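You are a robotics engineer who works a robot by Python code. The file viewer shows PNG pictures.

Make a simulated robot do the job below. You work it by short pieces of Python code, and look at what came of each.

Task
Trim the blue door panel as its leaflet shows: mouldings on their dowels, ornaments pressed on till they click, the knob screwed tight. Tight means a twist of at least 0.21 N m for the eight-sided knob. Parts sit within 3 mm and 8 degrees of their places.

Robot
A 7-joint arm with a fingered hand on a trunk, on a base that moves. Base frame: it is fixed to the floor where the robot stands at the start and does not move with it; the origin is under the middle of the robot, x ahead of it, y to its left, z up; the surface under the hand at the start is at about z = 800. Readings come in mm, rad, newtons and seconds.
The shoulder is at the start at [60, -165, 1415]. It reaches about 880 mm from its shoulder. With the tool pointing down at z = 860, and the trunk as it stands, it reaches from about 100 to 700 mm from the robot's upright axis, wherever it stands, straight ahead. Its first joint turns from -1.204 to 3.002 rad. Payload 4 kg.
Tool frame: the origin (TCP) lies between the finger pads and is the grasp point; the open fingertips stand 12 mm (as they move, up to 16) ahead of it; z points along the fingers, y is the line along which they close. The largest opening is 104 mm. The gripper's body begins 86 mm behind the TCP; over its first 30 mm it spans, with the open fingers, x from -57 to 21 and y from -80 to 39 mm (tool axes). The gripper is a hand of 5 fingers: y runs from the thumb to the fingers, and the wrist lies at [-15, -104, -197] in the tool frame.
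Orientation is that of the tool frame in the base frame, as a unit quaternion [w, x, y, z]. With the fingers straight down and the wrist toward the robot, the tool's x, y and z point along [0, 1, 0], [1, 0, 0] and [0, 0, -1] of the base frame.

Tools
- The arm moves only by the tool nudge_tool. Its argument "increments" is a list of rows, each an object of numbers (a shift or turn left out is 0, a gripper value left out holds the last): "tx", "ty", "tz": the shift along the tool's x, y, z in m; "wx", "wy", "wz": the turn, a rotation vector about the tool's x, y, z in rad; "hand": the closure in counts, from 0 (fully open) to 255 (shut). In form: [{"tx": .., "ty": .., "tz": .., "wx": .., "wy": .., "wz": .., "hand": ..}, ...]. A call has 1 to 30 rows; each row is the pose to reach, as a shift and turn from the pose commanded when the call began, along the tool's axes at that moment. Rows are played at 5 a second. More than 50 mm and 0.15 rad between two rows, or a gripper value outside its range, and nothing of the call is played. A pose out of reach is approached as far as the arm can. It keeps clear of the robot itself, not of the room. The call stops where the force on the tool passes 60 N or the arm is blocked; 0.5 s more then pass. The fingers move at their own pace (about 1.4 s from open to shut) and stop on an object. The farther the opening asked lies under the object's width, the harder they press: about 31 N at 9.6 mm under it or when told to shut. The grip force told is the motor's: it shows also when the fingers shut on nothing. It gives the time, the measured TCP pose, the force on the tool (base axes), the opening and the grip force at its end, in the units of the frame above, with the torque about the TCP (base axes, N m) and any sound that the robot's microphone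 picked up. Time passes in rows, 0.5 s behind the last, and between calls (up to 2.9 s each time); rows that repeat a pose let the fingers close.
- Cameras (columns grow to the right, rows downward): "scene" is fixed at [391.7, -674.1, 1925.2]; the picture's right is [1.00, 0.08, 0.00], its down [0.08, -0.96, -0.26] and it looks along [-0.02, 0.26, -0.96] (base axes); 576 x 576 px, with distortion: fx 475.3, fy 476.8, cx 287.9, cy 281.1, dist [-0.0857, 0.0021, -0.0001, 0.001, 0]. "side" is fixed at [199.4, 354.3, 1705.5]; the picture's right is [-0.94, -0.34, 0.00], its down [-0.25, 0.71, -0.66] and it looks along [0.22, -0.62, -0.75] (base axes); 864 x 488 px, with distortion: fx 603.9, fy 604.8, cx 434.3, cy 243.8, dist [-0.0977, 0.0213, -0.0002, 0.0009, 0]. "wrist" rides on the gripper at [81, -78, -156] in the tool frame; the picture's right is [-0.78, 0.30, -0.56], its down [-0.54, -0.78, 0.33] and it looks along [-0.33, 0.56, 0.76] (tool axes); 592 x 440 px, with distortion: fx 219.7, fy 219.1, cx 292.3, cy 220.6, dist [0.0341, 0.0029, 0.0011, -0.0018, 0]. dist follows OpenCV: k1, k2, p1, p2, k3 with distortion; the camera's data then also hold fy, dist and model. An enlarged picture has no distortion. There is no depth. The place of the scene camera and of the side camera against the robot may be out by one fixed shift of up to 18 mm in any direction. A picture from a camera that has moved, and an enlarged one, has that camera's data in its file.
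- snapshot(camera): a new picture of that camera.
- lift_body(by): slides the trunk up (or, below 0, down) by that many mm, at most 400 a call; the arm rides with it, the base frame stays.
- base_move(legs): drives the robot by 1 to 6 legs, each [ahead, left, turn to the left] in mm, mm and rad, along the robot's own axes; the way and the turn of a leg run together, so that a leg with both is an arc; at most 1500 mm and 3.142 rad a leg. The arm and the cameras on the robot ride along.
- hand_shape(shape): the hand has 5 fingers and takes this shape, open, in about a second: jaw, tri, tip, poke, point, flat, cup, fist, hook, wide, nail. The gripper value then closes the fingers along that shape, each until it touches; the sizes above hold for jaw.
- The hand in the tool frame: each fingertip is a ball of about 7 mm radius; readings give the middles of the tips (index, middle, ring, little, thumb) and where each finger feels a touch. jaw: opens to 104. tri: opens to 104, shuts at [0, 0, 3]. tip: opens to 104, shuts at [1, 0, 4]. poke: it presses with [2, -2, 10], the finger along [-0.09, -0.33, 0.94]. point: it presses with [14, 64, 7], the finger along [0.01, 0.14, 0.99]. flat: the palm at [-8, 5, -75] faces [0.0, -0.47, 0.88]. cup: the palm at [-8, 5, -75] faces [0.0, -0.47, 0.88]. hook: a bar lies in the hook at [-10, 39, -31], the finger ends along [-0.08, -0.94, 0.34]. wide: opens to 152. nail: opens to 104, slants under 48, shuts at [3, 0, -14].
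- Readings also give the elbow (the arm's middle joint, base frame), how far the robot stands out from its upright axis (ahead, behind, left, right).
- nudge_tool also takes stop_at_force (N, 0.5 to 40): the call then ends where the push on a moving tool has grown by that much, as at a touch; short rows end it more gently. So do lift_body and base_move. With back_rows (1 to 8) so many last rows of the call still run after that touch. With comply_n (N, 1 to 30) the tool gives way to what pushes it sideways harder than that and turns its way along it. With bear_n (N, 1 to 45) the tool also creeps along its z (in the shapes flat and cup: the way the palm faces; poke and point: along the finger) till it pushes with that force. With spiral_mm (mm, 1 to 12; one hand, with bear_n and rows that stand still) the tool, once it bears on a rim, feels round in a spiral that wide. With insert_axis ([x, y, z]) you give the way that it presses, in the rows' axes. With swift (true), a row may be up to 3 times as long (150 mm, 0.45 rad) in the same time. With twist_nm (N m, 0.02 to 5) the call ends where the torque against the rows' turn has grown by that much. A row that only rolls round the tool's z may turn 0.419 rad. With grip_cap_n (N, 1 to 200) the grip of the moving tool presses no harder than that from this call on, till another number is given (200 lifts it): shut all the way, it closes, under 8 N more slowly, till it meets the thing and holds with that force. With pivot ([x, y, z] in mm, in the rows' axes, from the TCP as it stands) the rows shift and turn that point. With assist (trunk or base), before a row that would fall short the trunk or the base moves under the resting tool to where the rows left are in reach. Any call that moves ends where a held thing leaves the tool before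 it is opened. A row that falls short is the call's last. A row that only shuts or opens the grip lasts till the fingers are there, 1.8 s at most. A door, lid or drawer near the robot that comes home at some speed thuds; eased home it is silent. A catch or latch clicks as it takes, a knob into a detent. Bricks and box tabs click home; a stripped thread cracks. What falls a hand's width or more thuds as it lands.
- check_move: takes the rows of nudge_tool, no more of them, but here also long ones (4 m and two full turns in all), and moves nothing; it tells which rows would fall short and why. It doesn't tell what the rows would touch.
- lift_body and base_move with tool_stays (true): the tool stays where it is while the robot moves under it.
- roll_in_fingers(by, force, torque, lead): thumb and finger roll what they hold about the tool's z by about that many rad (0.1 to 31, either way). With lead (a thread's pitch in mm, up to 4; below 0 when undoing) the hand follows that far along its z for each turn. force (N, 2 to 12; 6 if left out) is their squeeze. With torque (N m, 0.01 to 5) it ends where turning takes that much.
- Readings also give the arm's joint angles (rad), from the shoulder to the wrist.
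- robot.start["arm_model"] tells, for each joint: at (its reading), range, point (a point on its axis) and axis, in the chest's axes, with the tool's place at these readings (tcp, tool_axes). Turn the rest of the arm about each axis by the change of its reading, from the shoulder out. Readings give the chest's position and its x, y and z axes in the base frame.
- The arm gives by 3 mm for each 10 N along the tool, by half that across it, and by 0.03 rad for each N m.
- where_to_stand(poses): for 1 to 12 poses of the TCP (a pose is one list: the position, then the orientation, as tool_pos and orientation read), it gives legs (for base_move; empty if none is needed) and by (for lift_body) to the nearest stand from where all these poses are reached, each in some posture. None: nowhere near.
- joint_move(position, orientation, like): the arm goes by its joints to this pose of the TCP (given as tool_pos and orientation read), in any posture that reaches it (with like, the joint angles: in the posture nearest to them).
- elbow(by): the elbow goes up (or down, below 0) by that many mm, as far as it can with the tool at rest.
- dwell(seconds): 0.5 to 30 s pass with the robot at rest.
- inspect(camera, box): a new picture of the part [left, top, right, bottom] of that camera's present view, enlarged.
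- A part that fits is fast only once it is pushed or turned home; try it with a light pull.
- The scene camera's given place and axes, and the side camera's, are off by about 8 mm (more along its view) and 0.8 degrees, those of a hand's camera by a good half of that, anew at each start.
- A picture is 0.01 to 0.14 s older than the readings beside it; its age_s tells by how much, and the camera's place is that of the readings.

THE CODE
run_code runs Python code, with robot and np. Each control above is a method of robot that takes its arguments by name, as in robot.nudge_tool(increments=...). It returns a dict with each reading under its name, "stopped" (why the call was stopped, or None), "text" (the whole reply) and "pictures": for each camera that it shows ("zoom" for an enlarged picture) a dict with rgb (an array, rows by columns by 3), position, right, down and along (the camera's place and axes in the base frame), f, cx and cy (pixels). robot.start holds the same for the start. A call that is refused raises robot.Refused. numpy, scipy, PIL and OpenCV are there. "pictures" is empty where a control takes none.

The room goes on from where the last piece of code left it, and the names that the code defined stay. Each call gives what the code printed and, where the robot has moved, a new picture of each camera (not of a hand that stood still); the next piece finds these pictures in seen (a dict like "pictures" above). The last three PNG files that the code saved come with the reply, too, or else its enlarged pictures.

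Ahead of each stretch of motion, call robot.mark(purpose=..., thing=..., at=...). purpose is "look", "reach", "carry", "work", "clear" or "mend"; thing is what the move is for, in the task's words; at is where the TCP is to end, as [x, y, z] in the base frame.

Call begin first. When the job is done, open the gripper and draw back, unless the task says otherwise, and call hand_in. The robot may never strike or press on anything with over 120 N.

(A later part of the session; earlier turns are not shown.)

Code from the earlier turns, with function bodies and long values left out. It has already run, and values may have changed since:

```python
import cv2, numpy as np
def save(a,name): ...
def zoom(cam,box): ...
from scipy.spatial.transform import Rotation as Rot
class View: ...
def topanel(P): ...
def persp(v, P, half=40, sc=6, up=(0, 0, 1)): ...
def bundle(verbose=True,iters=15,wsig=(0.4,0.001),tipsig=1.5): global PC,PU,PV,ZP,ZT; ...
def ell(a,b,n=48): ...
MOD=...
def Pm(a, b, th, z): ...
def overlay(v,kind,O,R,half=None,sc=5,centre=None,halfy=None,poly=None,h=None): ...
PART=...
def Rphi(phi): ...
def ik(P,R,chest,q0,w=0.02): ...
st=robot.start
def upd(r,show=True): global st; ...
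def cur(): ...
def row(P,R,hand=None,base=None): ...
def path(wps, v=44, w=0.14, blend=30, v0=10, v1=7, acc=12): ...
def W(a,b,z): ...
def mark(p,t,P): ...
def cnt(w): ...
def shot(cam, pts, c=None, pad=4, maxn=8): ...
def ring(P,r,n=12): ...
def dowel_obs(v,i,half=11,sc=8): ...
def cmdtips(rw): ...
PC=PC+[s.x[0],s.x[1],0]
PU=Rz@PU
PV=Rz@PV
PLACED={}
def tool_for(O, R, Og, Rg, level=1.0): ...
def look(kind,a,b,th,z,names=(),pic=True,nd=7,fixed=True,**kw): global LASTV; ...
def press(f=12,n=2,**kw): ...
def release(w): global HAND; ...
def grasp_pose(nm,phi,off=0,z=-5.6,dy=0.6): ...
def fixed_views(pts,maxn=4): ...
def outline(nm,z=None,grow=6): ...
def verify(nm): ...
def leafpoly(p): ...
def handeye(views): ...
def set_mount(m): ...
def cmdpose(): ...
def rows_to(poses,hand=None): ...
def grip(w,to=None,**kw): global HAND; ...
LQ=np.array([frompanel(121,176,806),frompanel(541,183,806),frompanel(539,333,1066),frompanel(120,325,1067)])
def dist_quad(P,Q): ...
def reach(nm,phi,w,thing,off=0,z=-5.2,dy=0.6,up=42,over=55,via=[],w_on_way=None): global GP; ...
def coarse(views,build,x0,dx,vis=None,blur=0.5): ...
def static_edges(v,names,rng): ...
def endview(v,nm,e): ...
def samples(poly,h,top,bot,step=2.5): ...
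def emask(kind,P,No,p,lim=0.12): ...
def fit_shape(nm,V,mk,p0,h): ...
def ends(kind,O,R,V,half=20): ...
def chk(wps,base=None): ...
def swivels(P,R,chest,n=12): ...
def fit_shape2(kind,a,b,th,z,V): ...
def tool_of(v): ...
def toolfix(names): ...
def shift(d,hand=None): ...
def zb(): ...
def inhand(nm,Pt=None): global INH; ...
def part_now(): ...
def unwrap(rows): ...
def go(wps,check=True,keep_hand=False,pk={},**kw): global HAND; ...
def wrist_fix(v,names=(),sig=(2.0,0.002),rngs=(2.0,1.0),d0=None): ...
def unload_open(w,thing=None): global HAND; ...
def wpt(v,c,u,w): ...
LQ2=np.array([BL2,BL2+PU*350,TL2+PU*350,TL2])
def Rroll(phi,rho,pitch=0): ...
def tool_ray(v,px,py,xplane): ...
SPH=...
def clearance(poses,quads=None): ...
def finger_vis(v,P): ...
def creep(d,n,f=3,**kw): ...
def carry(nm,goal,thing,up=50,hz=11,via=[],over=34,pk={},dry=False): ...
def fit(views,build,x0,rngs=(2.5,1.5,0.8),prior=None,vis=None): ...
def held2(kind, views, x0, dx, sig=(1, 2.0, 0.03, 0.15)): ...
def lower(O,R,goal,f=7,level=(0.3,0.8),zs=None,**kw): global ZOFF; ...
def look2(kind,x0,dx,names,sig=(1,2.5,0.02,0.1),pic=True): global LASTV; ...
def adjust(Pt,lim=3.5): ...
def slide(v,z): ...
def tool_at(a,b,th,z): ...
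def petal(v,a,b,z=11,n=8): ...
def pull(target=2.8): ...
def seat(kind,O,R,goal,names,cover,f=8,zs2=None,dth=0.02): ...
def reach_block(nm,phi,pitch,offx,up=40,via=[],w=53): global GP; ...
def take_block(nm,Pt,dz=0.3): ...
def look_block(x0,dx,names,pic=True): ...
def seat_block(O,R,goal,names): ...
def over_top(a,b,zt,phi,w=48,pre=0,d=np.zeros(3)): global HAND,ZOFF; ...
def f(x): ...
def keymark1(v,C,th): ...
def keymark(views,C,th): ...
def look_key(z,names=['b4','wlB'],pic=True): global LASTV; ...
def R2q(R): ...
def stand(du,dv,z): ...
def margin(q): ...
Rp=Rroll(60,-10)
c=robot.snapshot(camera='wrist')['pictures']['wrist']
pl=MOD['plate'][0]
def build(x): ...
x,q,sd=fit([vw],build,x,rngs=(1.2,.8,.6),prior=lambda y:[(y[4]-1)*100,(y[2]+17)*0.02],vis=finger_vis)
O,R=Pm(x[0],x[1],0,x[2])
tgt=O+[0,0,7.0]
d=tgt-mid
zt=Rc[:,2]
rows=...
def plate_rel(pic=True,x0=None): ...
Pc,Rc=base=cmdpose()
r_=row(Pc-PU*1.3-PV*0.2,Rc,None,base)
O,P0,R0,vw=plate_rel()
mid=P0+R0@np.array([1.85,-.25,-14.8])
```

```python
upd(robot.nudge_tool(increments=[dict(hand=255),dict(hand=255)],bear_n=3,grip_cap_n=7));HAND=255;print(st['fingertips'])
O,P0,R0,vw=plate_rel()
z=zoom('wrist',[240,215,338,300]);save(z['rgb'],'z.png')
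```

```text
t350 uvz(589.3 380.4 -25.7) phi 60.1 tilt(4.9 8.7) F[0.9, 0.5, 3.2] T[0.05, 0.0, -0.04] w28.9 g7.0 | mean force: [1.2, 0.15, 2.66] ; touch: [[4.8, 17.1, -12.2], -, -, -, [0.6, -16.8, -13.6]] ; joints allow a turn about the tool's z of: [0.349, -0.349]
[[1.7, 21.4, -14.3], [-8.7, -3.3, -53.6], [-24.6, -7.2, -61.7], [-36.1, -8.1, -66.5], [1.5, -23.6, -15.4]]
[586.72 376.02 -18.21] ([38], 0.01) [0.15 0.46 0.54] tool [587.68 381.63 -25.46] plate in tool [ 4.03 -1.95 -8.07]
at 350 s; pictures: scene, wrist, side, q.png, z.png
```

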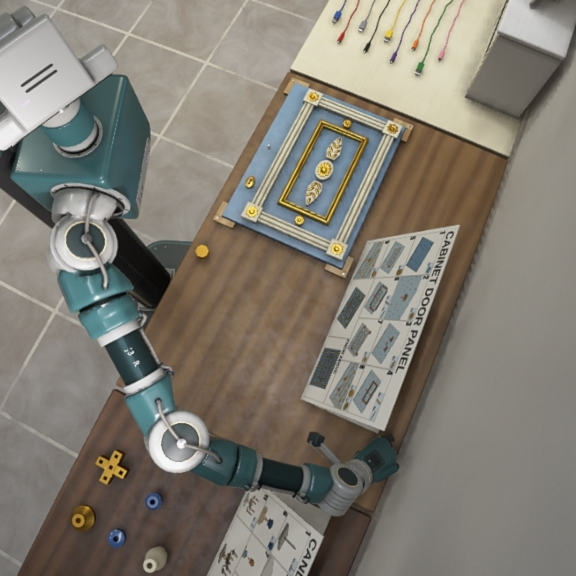

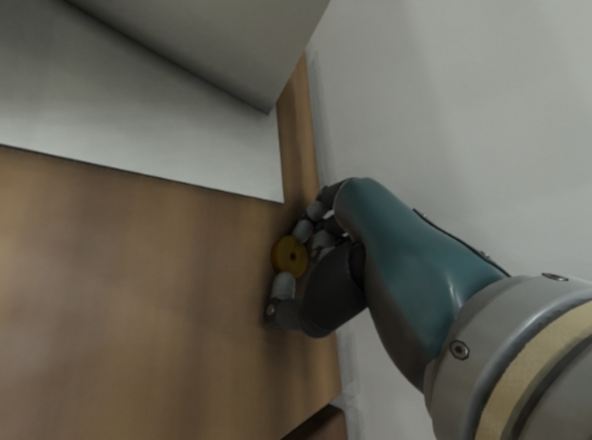

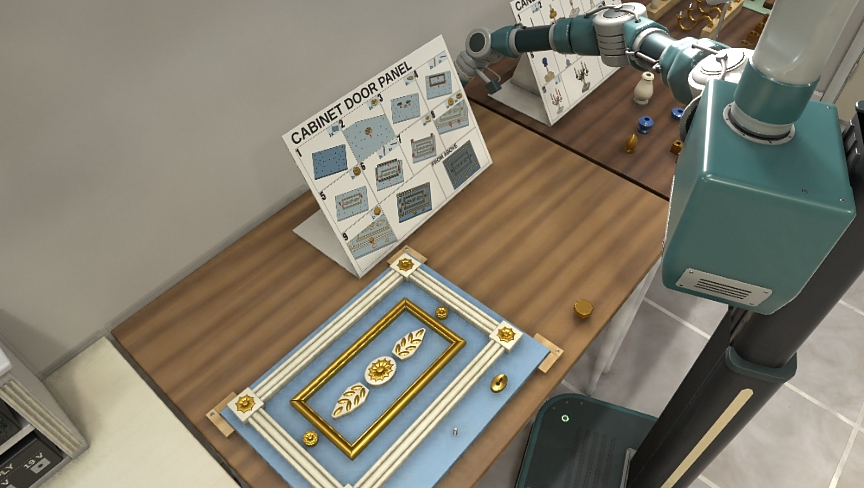

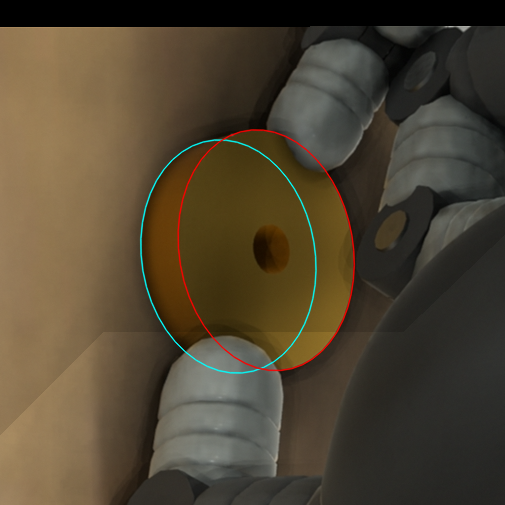

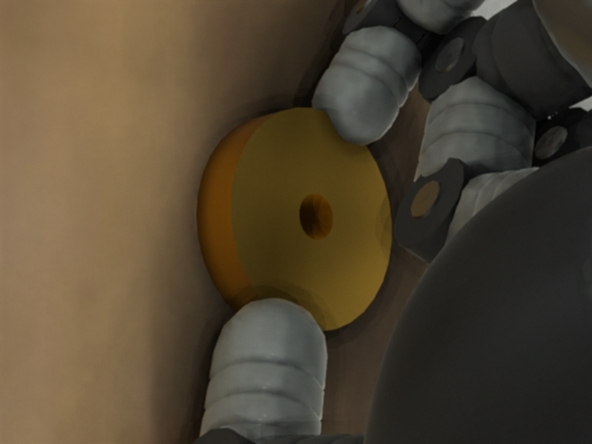

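```python
INH=(R0.T@(O-P0),R0.T@Pm(0,0,0,0)[1]);mark('carry','backplate',W(0,-158,-8))
Pc,Rc=base=cmdpose()
upd(robot.nudge_tool(increments=[row(Pc+[0,0,z]-PV*e,Rc,None,base) for z,e in((5,0),(13,0),(21,1),(29,3))]));print(st['fingertips'])
def plate_hand(pic=True,fixed=False,names=None):
    global INH,LASTV
    c=robot.snapshot(camera='wrist')['pictures']['wrist'];v0=View('wrist',[c]);P0,R0=tool_of(v0);Og=P0+R0@INH[0];Rg=R0@INH[1]
    vw=shot('wrist',ring(Og+[0,0,4],26,10),c,maxn=8)
    def build(x): return (pl,8.,1,1,Og+x[:3],Rot.from_rotvec([x[3],x[4],0]).as_matrix()@Rg)
    x=coarse([vw],build,np.zeros(5),[3,3,2,.2,.2],vis=finger_vis);x,q,sd=fit([vw],build,x,rngs=(1.2,.8,.6),prior=lambda y:np.r_[y[:3]*0.1,y[3:]*1.0],vis=finger_vis)
    O,R=build(x)[4:];print('plate moved',x[:3],np.degrees(x[3:]),q,sd,'in tool',R0.T@(O-P0),'normal uv',R[:,2]@PU*57,R[:,2]@PV*57)
    if pic: save(overlay(vw,'plate',O,R,half=36,sc=7),'q.png')
    LASTV=[vw];return O,R,P0,R0
O,R,P0,R0=plate_hand()
```

```text
t352 uvz(589.7 376.7 5.0) phi 60.1 tilt(5.0 8.6) F[0.6, -0.1, -1.5] T[-0.02, 0.02, 0.01] w27.9 g7.0 | touch: [[3.8, 16.2, -13.8], -, -, -, [1.9, -17.6, -13.1]] ; joints allow a turn about the tool's z of: [0.349, -0.524]
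[[1.7, 21.4, -14.3], [-9.1, -1.6, -59.2], [-24.5, -4.9, -65.4], [-36.2, -5.7, -70.5], [1.5, -23.6, -15.4]]
plate moved [ 0.35 -0.15 -0.99] [0.1 0.1] ([45], 0.0) [0.77 0.18 0.78 0.01 0.01] in tool [ 3.87 -1.77 -7.04] normal uv -0.25968538630919386 0.13333601845907858
at 352 s; pictures: scene, wrist, side, q.png
```

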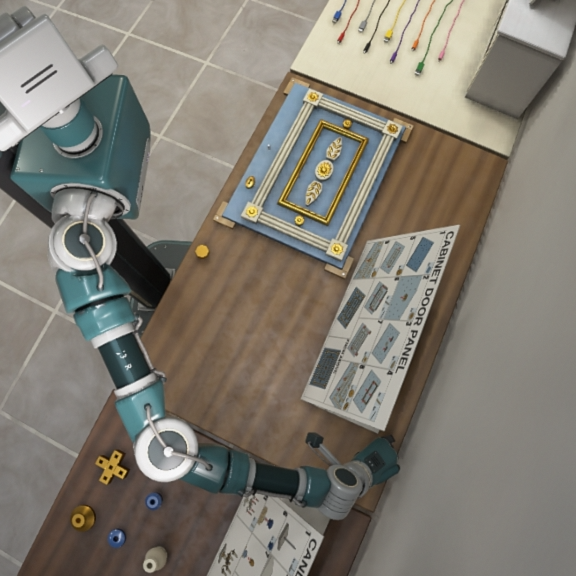

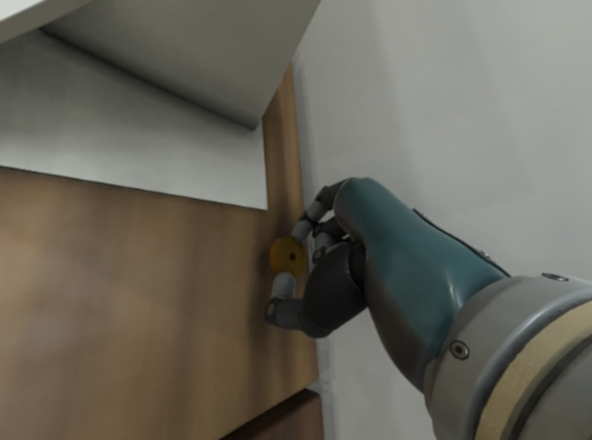

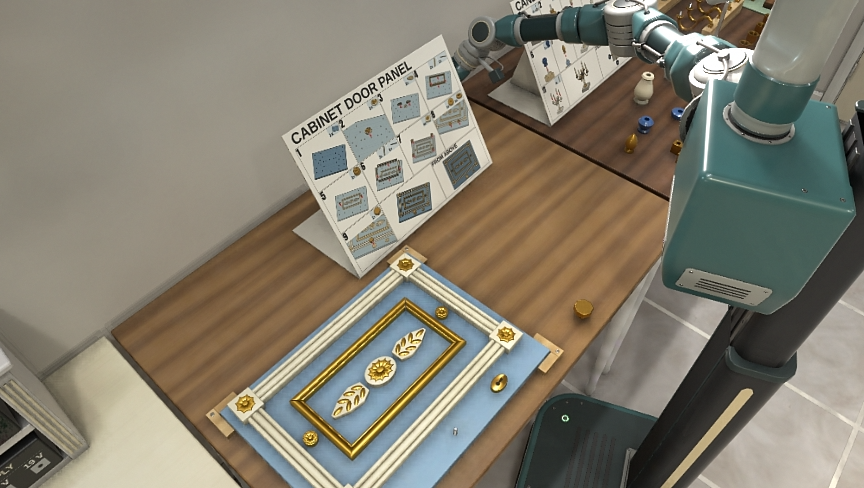

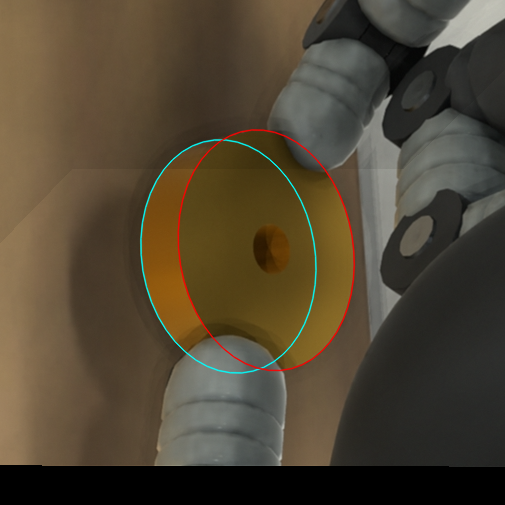

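```python
INH=(R0.T@(O-P0),R0.T@R)
Rq=Rroll(90,-10);ODO=PU*1.6-PV*1.7
G=W(0,-158,22)+ODO-Rq@INH[0]
wps=[(W(590,340,18),Rp),(W(603,280,28),Rp),(W(612,190,42),Rp),(W(600,90,55),Rp),(W(300,20,60),Rroll(75,-10)),(G+[0,0,32]+PU*15+PV*8,Rq),(G,Rq)]
pk=dict(blend=35,v=38,v1=3,acc=8,v0=6)
ps=path(wps,**pk);q=np.array(st['joint angles']);ch=np.array(st['chest position']);print(len(ps))
for P,R,h in ps[::2]:
    q,e,pts=ik(P,R,ch,q);el=pts[3];C=P+SPH[:,:3]@R.T;w_=C[7];fa=np.array([w_+(el-w_)*k for k in(.2,.4,.6,.8,1)])
    c1=dist_quad(np.vstack([C,fa]),LQ)-np.r_[SPH[:,3],[45]*5];c2=dist_quad(np.vstack([C,fa]),LQ2)-np.r_[SPH[:,3],[45]*5]
    print((topanel(P)-[0,0,ZP]).round(),'e%.1f'%e,'own %.0f(%d) nb %.0f(%d)'%(c1.min(),c1.argmin(),c2.min(),c2.argmin()),(topanel(el)-[0,0,ZP]).round(),q.round(2))
print(chk(wps))
V=fixed_views(np.vstack([ring(W(0,-158,z),10,6) for z in(0,16)]))
MOD['screw']=(ell(2.5,2.5) if True else None,16,1,1)
def build(x): return (pl*x[3]/17,x[2],1,1,*Pm(x[0],x[1],0,0))
x,q,sd=fit(V,build,[0,-158,16,2.5],rngs=(1.,.7));print(x,q,sd)
save(np.hstack([overlay(v,'plate',*Pm(x[0],x[1],0,0),half=16,sc=12,poly=pl*x[3]/17,h=x[2]) for v in V]),'q.png')
```

```text
30
[590. 371.   7.] e0.0 own 58(8) nb 22(7) [714.   6. 320.] [ 1.08  1.11 -1.43  0.97  2.14 -0.71 -1.24]
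[592. 337.  18.] e0.0 own 49(4) nb 21(7) [744. -19. 338.] [ 1.07  1.24 -1.46  1.19  2.09 -0.64 -1.14]
[603. 272.  29.] e0.0 own 21(3) nb 49(7) [783. -67. 367.] [ 1.04  1.44 -1.5   1.49  2.02 -0.54 -1.03]
[610. 198.  41.] e0.0 own 16(0) nb 87(4) [ 810. -120.  401.] [ 1.    1.64 -1.54  1.77  1.95 -0.44 -0.94]
[604. 124.  51.] e0.0 own 67(0) nb 132(2) [ 821. -166.  435.] [ 0.93  1.81 -1.57  2.03  1.8  -0.32 -0.8 ]
[552.  79.  56.] e0.0 own 106(0) nb 198(4) [ 824. -175.  432.] [ 1.03  1.83 -1.67  2.24  1.28 -0.33 -0.3 ]
[479.  62.  57.] e0.0 own 123(0) nb 263(4) [ 815. -134.  404.] [ 1.1   1.68 -1.71  2.35  0.86 -0.47  0.14]
[405.  45.  58.] e0.0 own 140(0) nb 305(11) [788. -76. 371.] [ 1.09  1.47 -1.68  2.42  0.65 -0.65  0.4 ]
[332.  27.  59.] e0.0 own 155(2) nb 278(13) [738. -15. 332.] [ 1.09  1.21 -1.65  2.43  0.57 -0.84  0.53]
[263.  -2.  58.] e0.0 own 180(2) nb 229(14) [670.  31. 294.] [ 1.07  0.94 -1.63  2.41  0.52 -1.02  0.63]
[198. -39.  56.] e0.0 own 206(14) nb 226(14) [590.  56. 261.] [ 1.06  0.68 -1.64  2.35  0.47 -1.17  0.7 ]
[133. -77.  53.] e0.0 own 185(14) nb 269(14) [507.  61. 238.] [ 1.05  0.43 -1.64  2.24  0.47 -1.26  0.73]
[  68. -115.   50.] e0.0 own 189(14) nb 332(14) [430.  48. 226.] [ 1.04  0.19 -1.65  2.09  0.48 -1.29  0.73]
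[  16. -146.   42.] e0.0 own 203(14) nb 386(14) [376.  27. 219.] [ 1.03  0.02 -1.66  1.93  0.48 -1.27  0.7 ]
[   1. -154.   18.] e0.0 own 208(14) nb 398(14) [365.  15. 209.] [ 0.99 -0.02 -1.7   1.84  0.44 -1.23  0.7 ]
(26, 'every row is in reach')
[   0.25 -158.49   17.03    2.5 ] ([67, 68], 0.12) [0.06 0.06 0.16 0.  ]
at 352 s; pictures: scene, wrist, side, q.png
```

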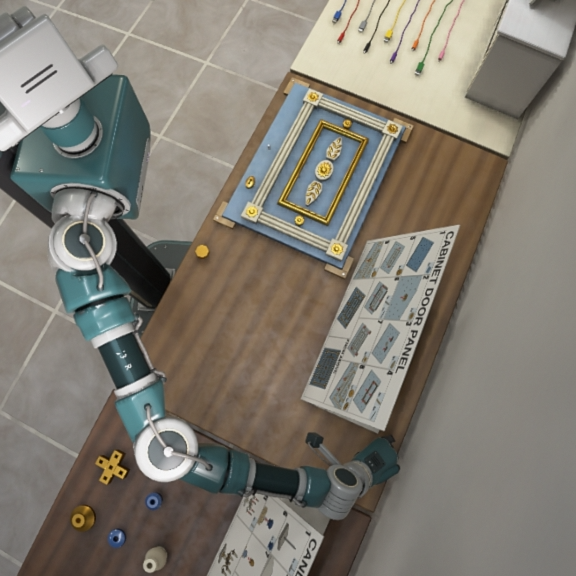

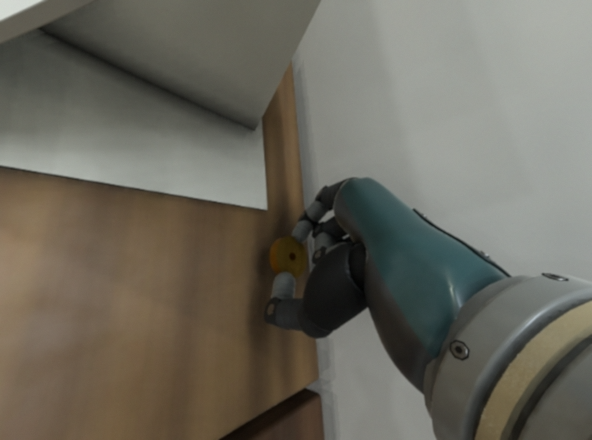

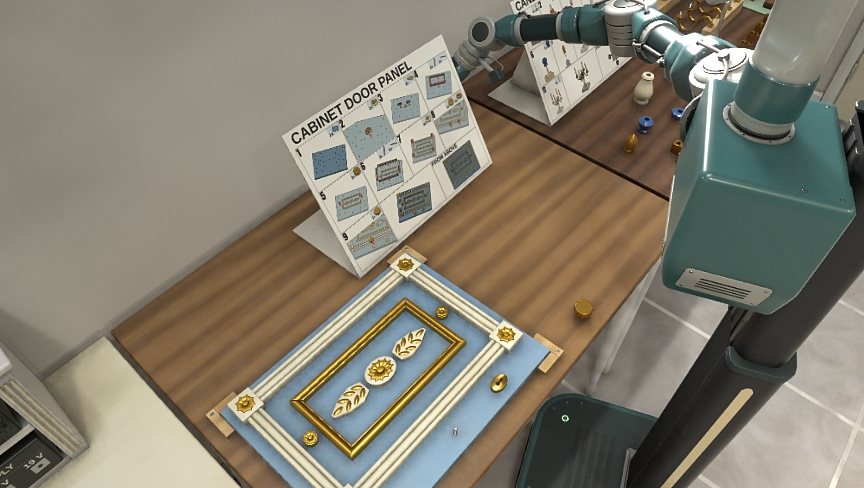

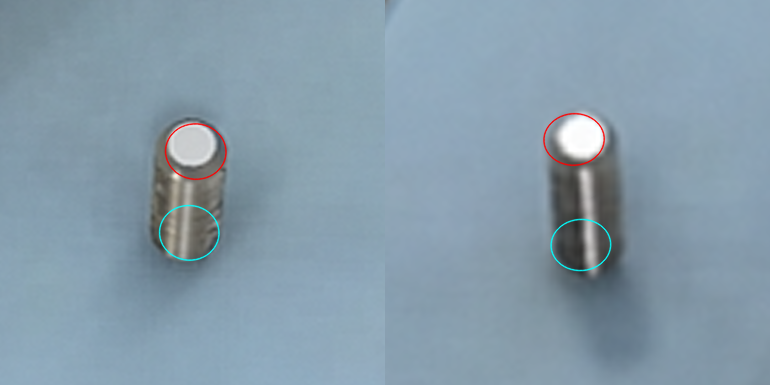

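```python
G=W(0,-158,24)+ODO-Rq@INH[0];wps[-2]=(G+[0,0,30]+PU*15+PV*8,Rq);wps[-1]=(G,Rq)
mark('carry','backplate',G-[0,0,24])
go(wps,keep_hand=True,pk=pk)
O,R,P0,R0=plate_hand()
z=zoom('wrist',[240,215,338,300]);save(z['rgb'],'z.png')
z=zoom('side',[420,400,492,450]);save(z['rgb'],'z2.png')
```

```text
t359 uvz(0.2 -156.6 17.2) phi 90.0 tilt(-0.0 10.1) F[-0.3, 0.5, -0.3] T[0.02, 0.01, 0.02] w27.2 g6.8 | touch: [[4.2, 15.7, -12.5], -, -, -, [1.4, -17.3, -9.1]] ; joints allow a turn about the tool's z of: [1.222, -1.92]
plate moved [ 0.1  -0.42 -1.13] [4.33 0.07] ([36], 0.01) [0.9  0.44 1.02 0.02 0.01] in tool [ 3.83 -2.13 -5.89] normal uv 3.7795371995000697 1.4900190007126386
at 359 s; pictures: scene, wrist, side, q.png, z.png, z2.png
```

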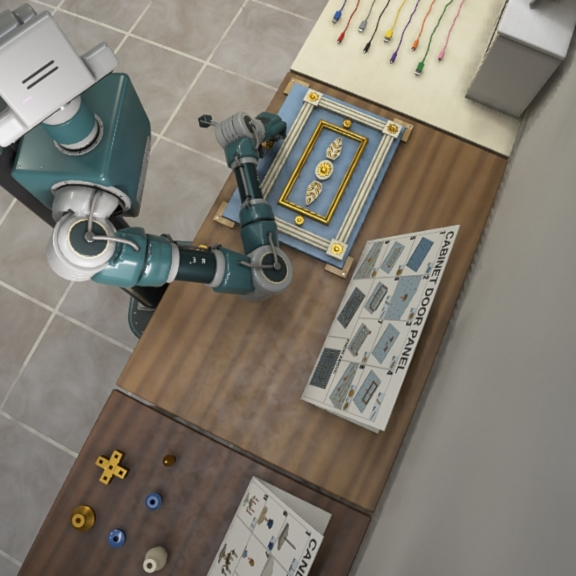

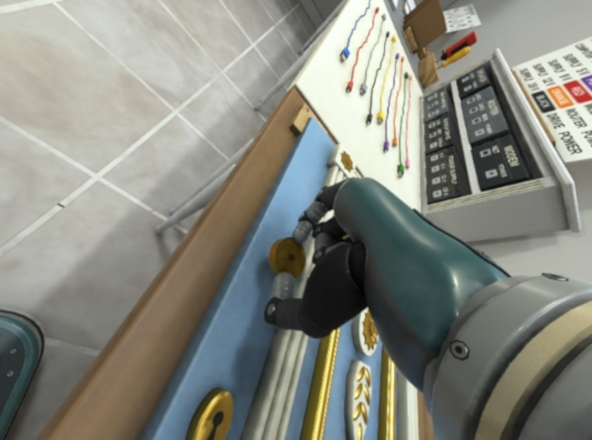

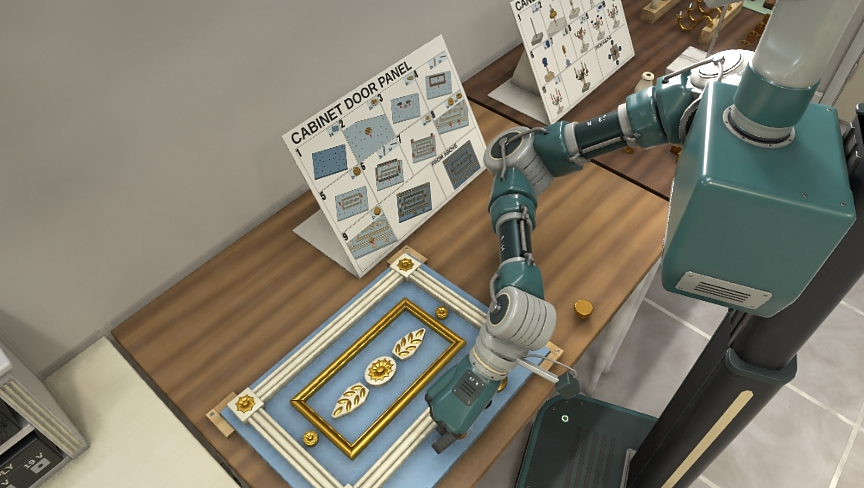

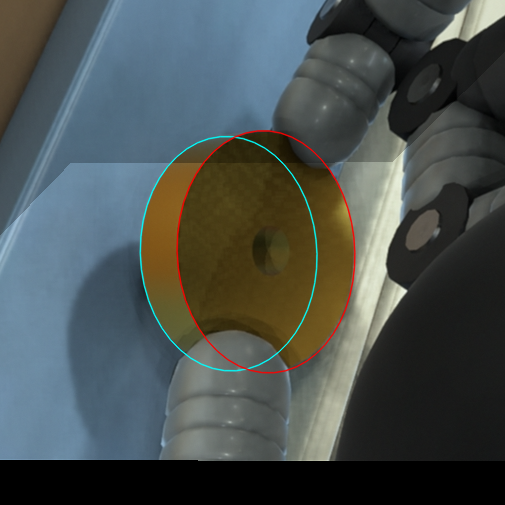

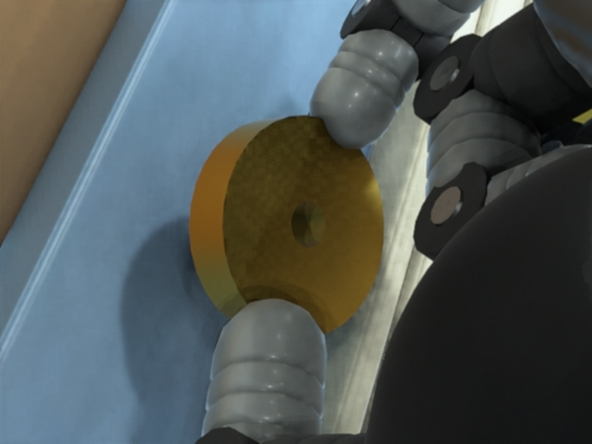

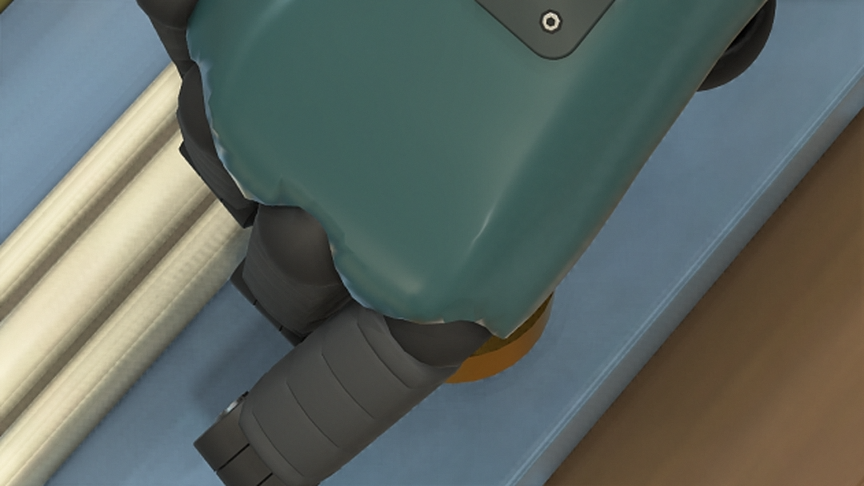

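```python
INH=(R0.T@(O-P0),R0.T@R)
def look_plate(pic=True,names=['key','wlB','glA','b2']):
    global LASTV
    c=robot.snapshot(camera='wrist')['pictures']['wrist'];v0=View('wrist',[c]);P0,R0=tool_of(v0);Og=P0+R0@INH[0];Rg=R0@INH[1]
    pts=np.vstack([ring(Og+[0,0,4],24,10),outline('key'),outline('b2'),[W(u,-129,5) for u in(-100,-60,40,60,80,100)],[W(u,-70,5) for u in(40,70,100)]])
    vw=shot('wrist',pts[finger_vis(v0,pts)|(np.arange(len(pts))<10)],c,maxn=16);wrist_fix(vw,names);P1,R1=tool_of(vw);print('tool nominal',topanel(P0)-[0,0,ZP],'fixed',topanel(P1)-[0,0,ZP])
    Og=P1+R1@INH[0];V=[vw]+fixed_views(ring(Og+[0,0,4],20,8))
    def build(x): return (pl,8.,1,1,Og+x[:3],Rot.from_rotvec([x[3],x[4],0]).as_matrix()@Rg)
    x=coarse(V,build,np.zeros(5),[2.5,2.5,2,.08,.08],vis=finger_vis);x,q,sd=fit(V,build,x,rngs=(1.2,.8,.6),prior=lambda y:np.r_[y[:3]*0.1,y[3:]*1.0],vis=finger_vis)
    O,R=build(x)[4:];print('plate',topanel(O)-[0,0,ZP],'normal uv %.1f %.1f'%(R[:,2]@PU*57,R[:,2]@PV*57),q,sd,'in tool',R1.T@(O-P1))
    if pic: save(np.hstack([overlay(v,'plate',O,R,half=26,sc=7) for v in V]),'q.png')
    LASTV=V;return O,R
O,R=look_plate()
```

```text
wrist fix: dowels [] edges 135 med 0.33 [-1.27 -2.1   0.45 -0.65  1.01  1.44]
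tool nominal [   0.11 -155.01   18.13] fixed [  -1.33 -156.72   17.52]
plate [   0.62 -161.52   22.54] normal uv 4.3 1.9 ([42, 2, 21], 0.0) [0.11 0.17 0.12 0.01 0.01] in tool [ 3.85 -1.96 -5.78]
at 359 s; pictures: q.png
```

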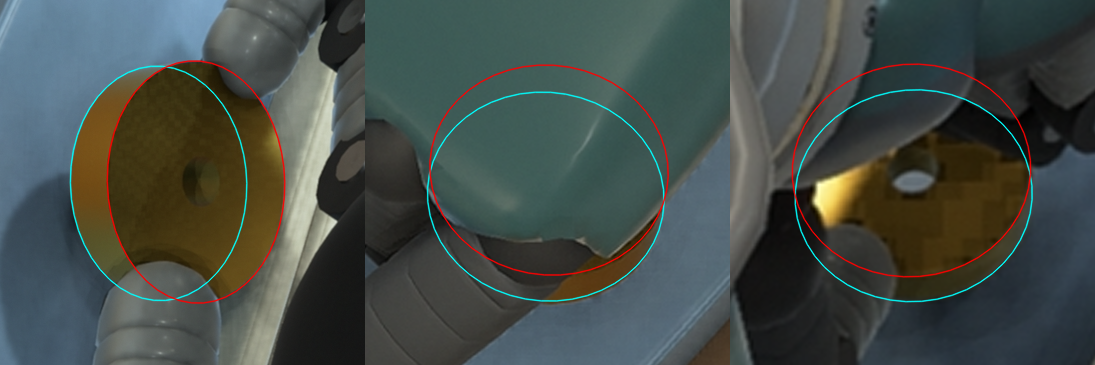

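```python
mark('work','backplate',W(-2,-153,-6))
th=np.arctan2(R[:,0]@PV,R[:,0]@PU)
lower(O,R,(0,-158,th),level=(0.85,0.85),zs=[22,20.6,19.8],f=2)
O,R=look_plate()
```

```text
t360 uvz(-0.1 -151.2 13.9) phi 89.9 tilt(3.5 11.8) F[-0.5, 0.7, -0.8] T[0.02, 0.01, -0.01] w27.2 g7.1 | touch: [[3.9, 16.6, -12.2], -, -, -, [1.1, -17.2, -9.5]] ; joints allow a turn about the tool's z of: [1.047, -1.745]
   part bottom at 19.6
wrist fix: dowels [] edges 150 med 0.41 [-0.97 -2.08  0.91 -1.36  0.46  0.3 ]
tool nominal [  -1.06 -150.87   14.87] fixed [  -2.64 -152.1    13.95]
plate [  -1.07 -156.88   18.66] normal uv 0.7 0.2 ([45, 23], 0.0) [0.11 0.16 0.12 0.01 0.01] in tool [ 3.73 -1.88 -5.47]
at 360 s; pictures: scene, wrist, side, q.png
```

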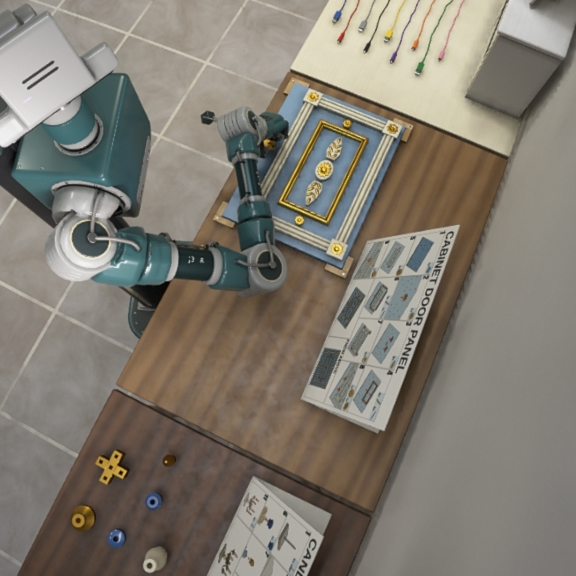

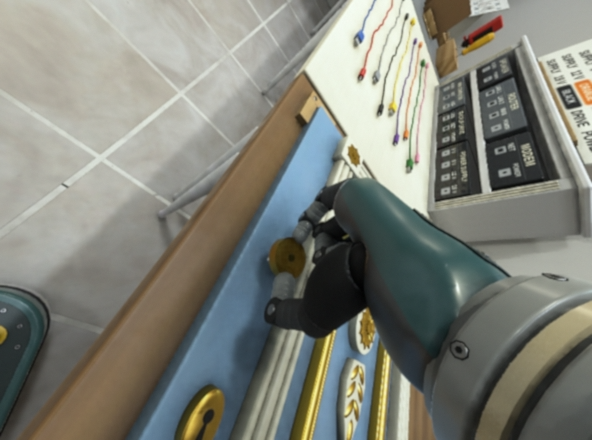

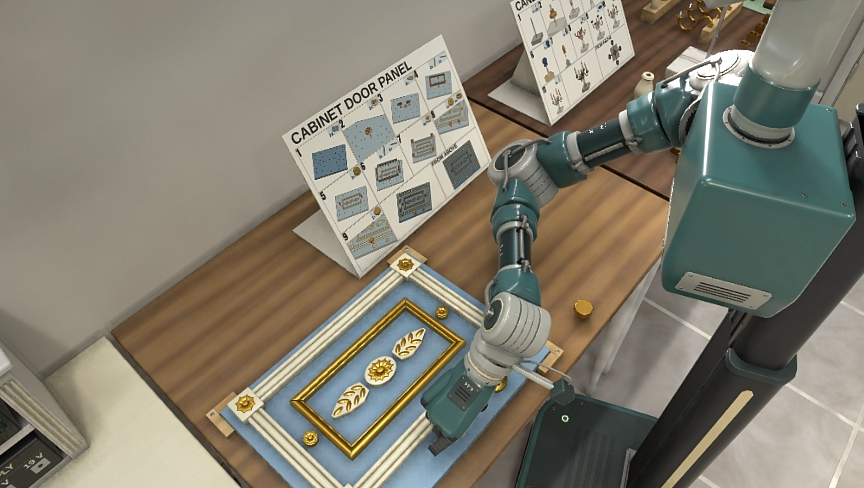

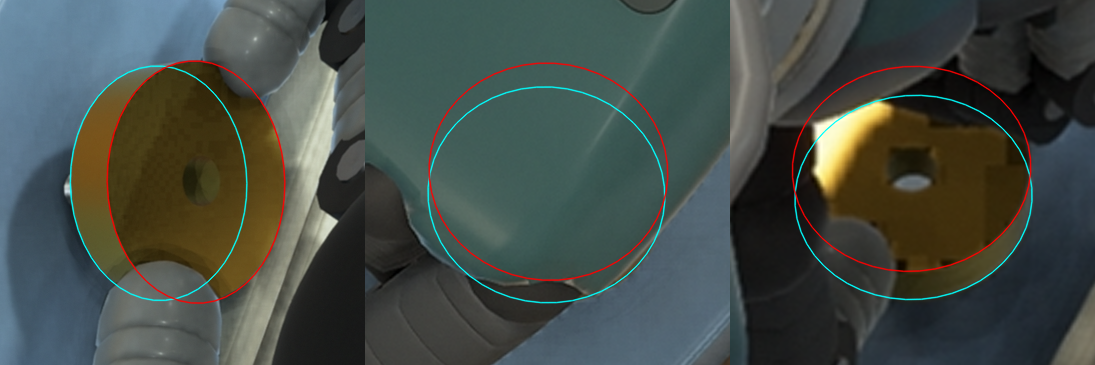

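```python
ims=[]
for v in(LASTV[0],LASTV[-1]):
    im,pr=persp(v,W(0,-158,6),22,12)
    for z,r in((0,3),(17,3),(18,2)):
        cv2.polylines(im,[np.round(pr(ring(W(0,-158,z),r,24))[0]*16).astype(np.int32)],True,(0,255,0),1,cv2.LINE_AA,4)
    for z in(0,8): cv2.polylines(im,[np.round(pr(ring(O+[0,0,z],3.4,24))[0]*16).astype(np.int32)],True,(255,0,0),1,cv2.LINE_AA,4)
    ims.append(im)
save(np.hstack(ims),'q.png')
```

```text
at 360 s; pictures: q.png
```

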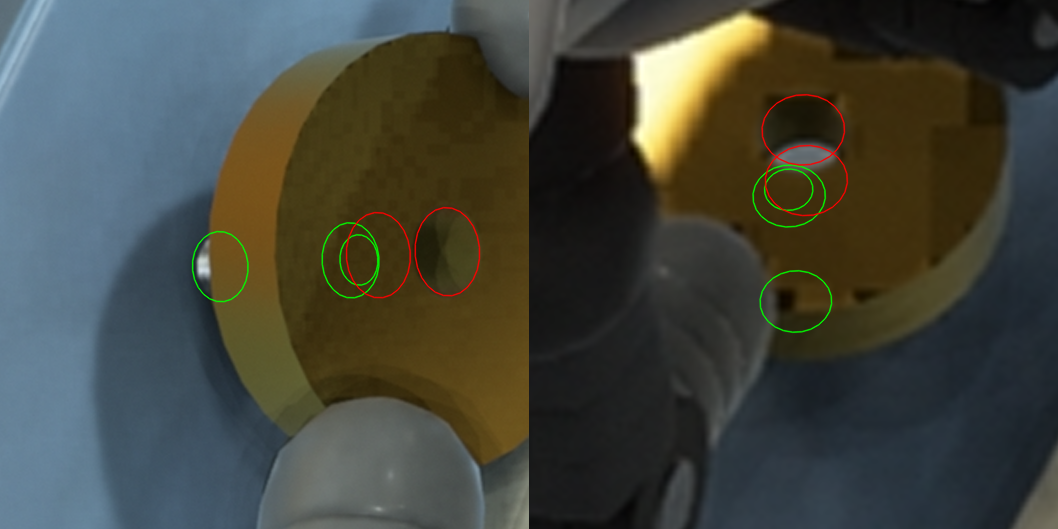

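```python
th=np.arctan2(R[:,0]@PV,R[:,0]@PU)
lower(O,R,(-0.1,-157.9,th),level=(0.3,0.3),zs=[18.9,18.2,17,15.5,13.5,11,8,5,2.5,0.5,-1,-2.5],f=2.5)
O,R=look_plate()
```

```text
t362 uvz(-0.1 -152.8 -5.3) phi 90.0 tilt(3.5 11.7) F[-0.1, 0.5, 1.6] T[-0.06, 0.0, 0.03] w27.6 g7.1 | touch: [[4.6, 16.2, -11.7], -, -, -, [-0.3, -16.8, -8.8]] ; joints allow a turn about the tool's z of: [0.873, -1.745]
   part bottom at 0.1
wrist fix: dowels [] edges 135 med 0.39 [ 0.34 -0.55  1.46 -1.92  1.55  0.91]
tool nominal [  -0.28 -153.9    -4.25] fixed [  -1.36 -152.95   -4.8 ]
plate [   0.12 -157.78    0.03] normal uv 0.6 0.2 ([40, 15], 0.0) [0.15 0.16 0.15 0.01 0.01] in tool [ 3.76 -1.78 -5.62]
at 362 s; pictures: scene, wrist, side, q.png
```

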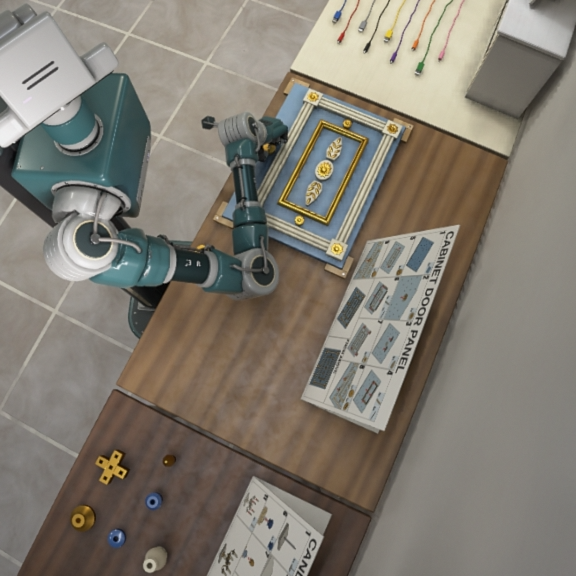

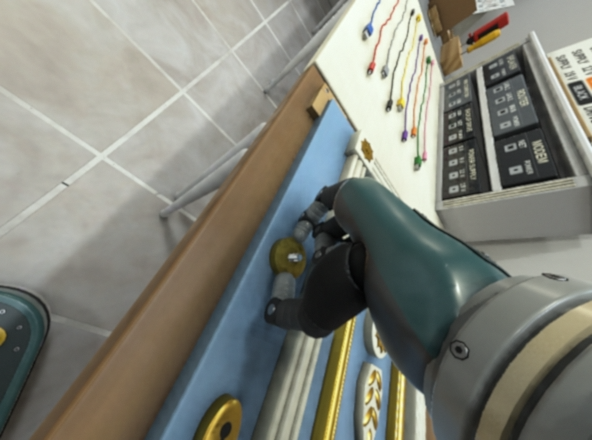

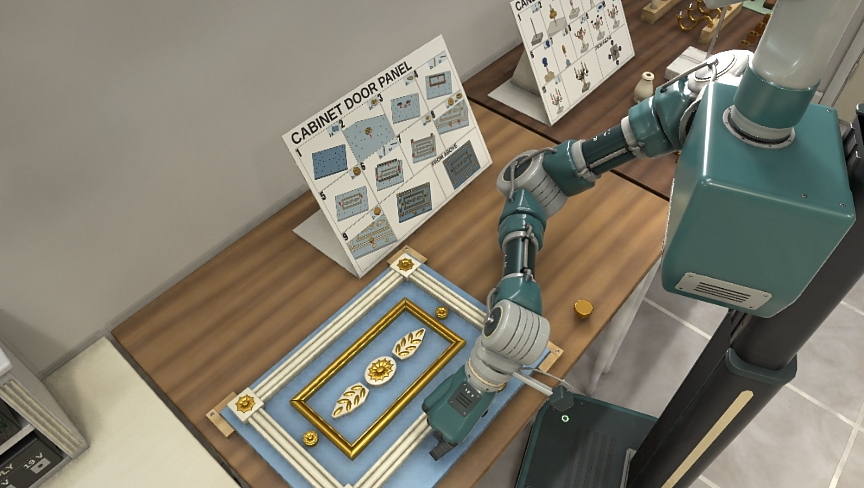

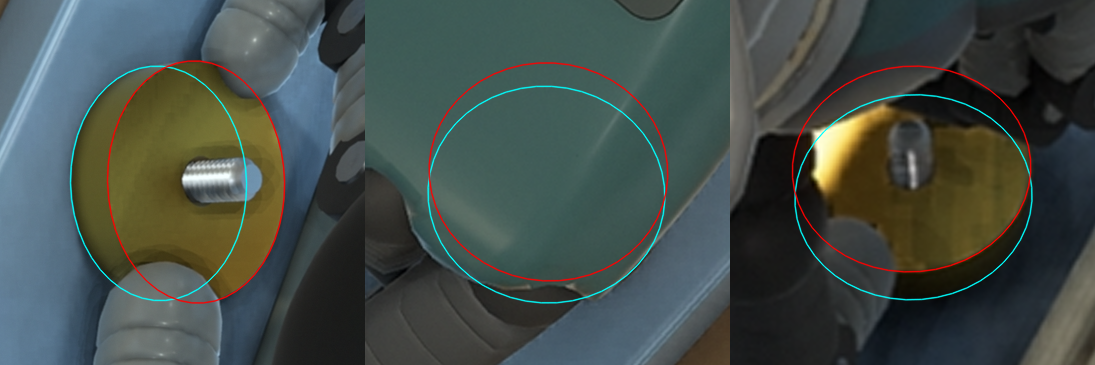

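```python
PART['plate']=['plate',0,-158,0];PLACED['plate']=1
vw=shot('wrist',ring(W(0,-158,13),8,6));p=vw.pose()[0];d=p-W(0,-158,13);d[2]=0;d/=np.linalg.norm(d);ex=np.cross([0,0,1],d)
im=vw.patch(W(0,-158,12)+d*2.9,8,40,ex,np.array([0,0,-1.]),8);save(im,'q.png')
g=im[:,280:360].astype(float).mean((1,2))[90:430];g-=cv2.GaussianBlur(g[:,None],(0,0),25)[:,0]
F=abs(np.fft.rfft(g*np.hanning(len(g)),4096));k=np.argmax(F[20:])+20;print('pitch',4096/k/40)
def octa(a): 
    r=a/np.cos(np.pi/8);t=np.pi/8+np.arange(8)*np.pi/4;return np.c_[r*np.cos(t),r*np.sin(t)]
print(MOD['knob'][0].round(1),PART['knob'])
for cz in(1340,1385,1410):
    ch=np.array([*st['chest position'][:2],cz])
    for nm,P,phis in(('knob',W(326,-182,4),(31,76,121)),('screw',W(0,-158,30),(-30,0,30,60,90,120,150,180))):
        s_=''
        for ph in phis:
            o=swivels(P,Rphi(ph),ch,6);s_+=' %d:'%ph+('%.2f'%max(margin(t[0]).min() for t in o) if o else '-')
        print(cz,nm,s_)
```

```text
pitch 1.0138613861386139
[[ 16.5   0. ]
 [ 11.7  11.7]
 [  0.   16.5]
 [-11.7  11.7]
 [-16.5   0. ]
 [-11.7 -11.7]
 [ -0.  -16.5]
 [ 11.7 -11.7]] ['knob', np.float64(326.606211614205), np.float64(-182.60965591847602), np.float64(0.5389768684117253)]
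1340 knob  31:0.31 76:0.29 121:0.38
1340 screw  -30:- 0:0.07 30:0.24 60:0.38 90:0.45 120:0.43 150:0.31 180:0.12
1385 knob  31:0.47 76:0.45 121:0.53
1385 screw  -30:- 0:0.06 30:0.24 60:0.37 90:0.43 120:0.40 150:0.27 180:0.05
1410 knob  31:0.56 76:0.54 121:0.62
1410 screw  -30:- 0:0.04 30:0.22 60:0.36 90:0.42 120:0.38 150:0.24 180:-
at 362 s; pictures: q.png
```

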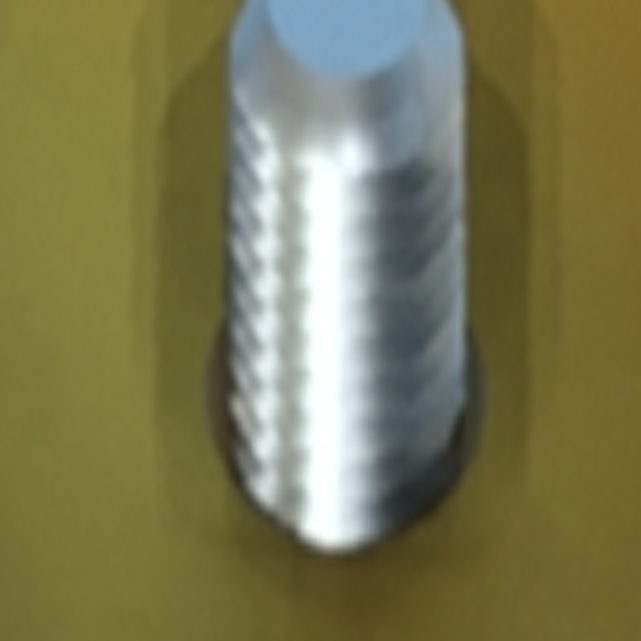

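```python
mark('clear','backplate',cur()[0]+[0,0,135])
upd(robot.nudge_tool(increments=[dict(tz=-0.0012,hand=cnt(43))]));HAND=cnt(43)
assert st['width']>38
upd(robot.lift_body(by=135));print(st['chest position'])
upd(robot.hand_shape(shape='tip'));HAND=0;print(st['fingertips'])
V=verify('plate');save(np.hstack([overlay(v,'plate',*Pm(0,-158,0,0),half=26,sc=6) for v in V]),'q.png')
V=fixed_views(outline('knob'));ims=[]
for v in V: ims.append(overlay(v,'knob',*Pm(*PART['knob'][1:],-18),half=28,sc=9))
save(np.hstack(ims),'q2.png')
```

```text
t363 uvz(-0.1 -152.7 -5.8) phi 90.0 tilt(3.7 11.6) F[-0.6, 1.0, 1.4] T[0.0, 0.0, -0.04] w30.8 g0.1 | touch: [[4.3, 17.1, -7.3], -, -, -, -] ; joints allow a turn about the tool's z of: [0.873, -1.745]
Traceback (most recent call last):
  File "code172", line 3, in <module>
    assert st['width']>38
           ^^^^^^^^^^^^^^
AssertionError
at 363 s; pictures: scene, wrist, side
```

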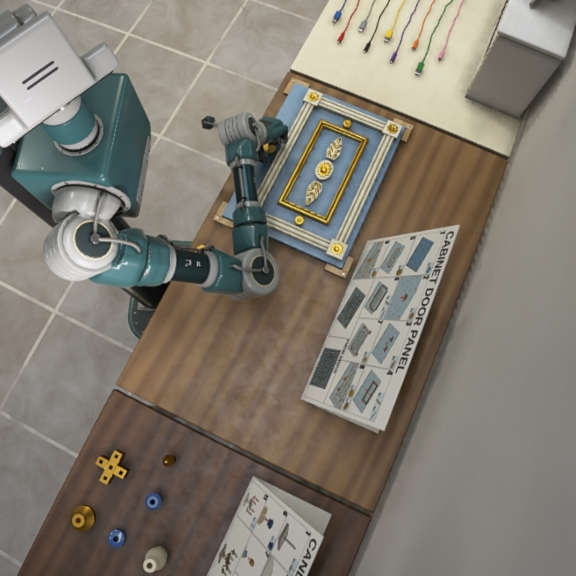

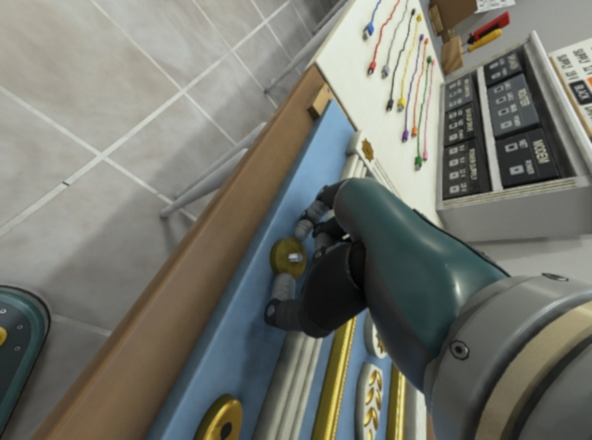

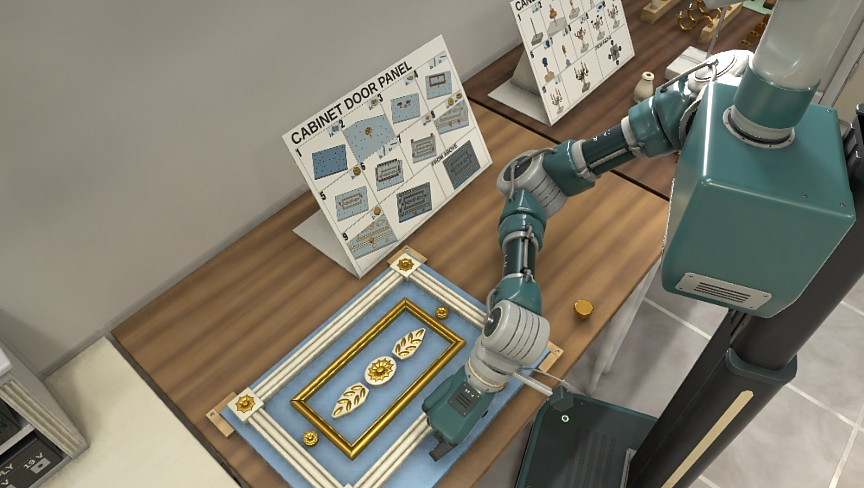

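```python
upd(robot.nudge_tool(increments=[dict(tz=-0.002,hand=cnt(43)),dict(tz=-0.0025,hand=cnt(43))],grip_cap_n=200));print(st['fingertips'])
assert st['width']>38
upd(robot.lift_body(by=135));print(st['chest position'])
upd(robot.hand_shape(shape='tip'));HAND=0;print(st['fingertips'])
V=verify('plate');save(np.hstack([overlay(v,'plate',*Pm(0,-158,0,0),half=26,sc=6) for v in V]),'q.png')
V=fixed_views(outline('knob'));ims=[]
for v in V: ims.append(overlay(v,'knob',*Pm(*PART['knob'][1:],-18),half=28,sc=9))
save(np.hstack(ims),'q2.png')
```

```text
t364 uvz(0.2 -154.5 -2.3) phi 90.1 tilt(3.5 11.6) F[0.6, -0.1, -0.6] T[0.0, -0.01, 0.05] w43.7 g0.0 | joints allow a turn about the tool's z of: [0.873, -1.745]
[[0.8, 28.6, -14.2], [-8.7, -4.6, -46.9], [-25.0, -6.7, -54.9], [-35.6, -9.1, -61.8], [0.8, -30.3, -13.8]]
t366 uvz(-0.3 -153.1 132.1) phi 90.1 tilt(3.5 11.6) F[-0.2, -0.3, 0.0] T[-0.03, -0.01, 0.01] w42.2 g0.1 | 
[-7.0, -298.2, 1349.9]
t367 uvz(0.8 -153.7 131.9) phi 90.1 tilt(3.5 11.6) F[-1.1, -0.4, 0.7] T[0.0, 0.01, -0.01] w91.6 g0.0 | 
[[0.0, 56.1, 2.8], [-8.7, -4.6, -46.9], [-25.0, -6.7, -54.9], [-35.6, -9.1, -61.8], [2.8, -59.1, 2.2]]
held uv [   0.37 -157.82] th 0.00 z -0.28 tilt [-0.28  0.41] ([67, 68], 0.01) sd [ 0.08  0.09 17.1   0.09  0.59  0.46]
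at 367 s; pictures: scene, wrist, side, q.png, q2.png
```

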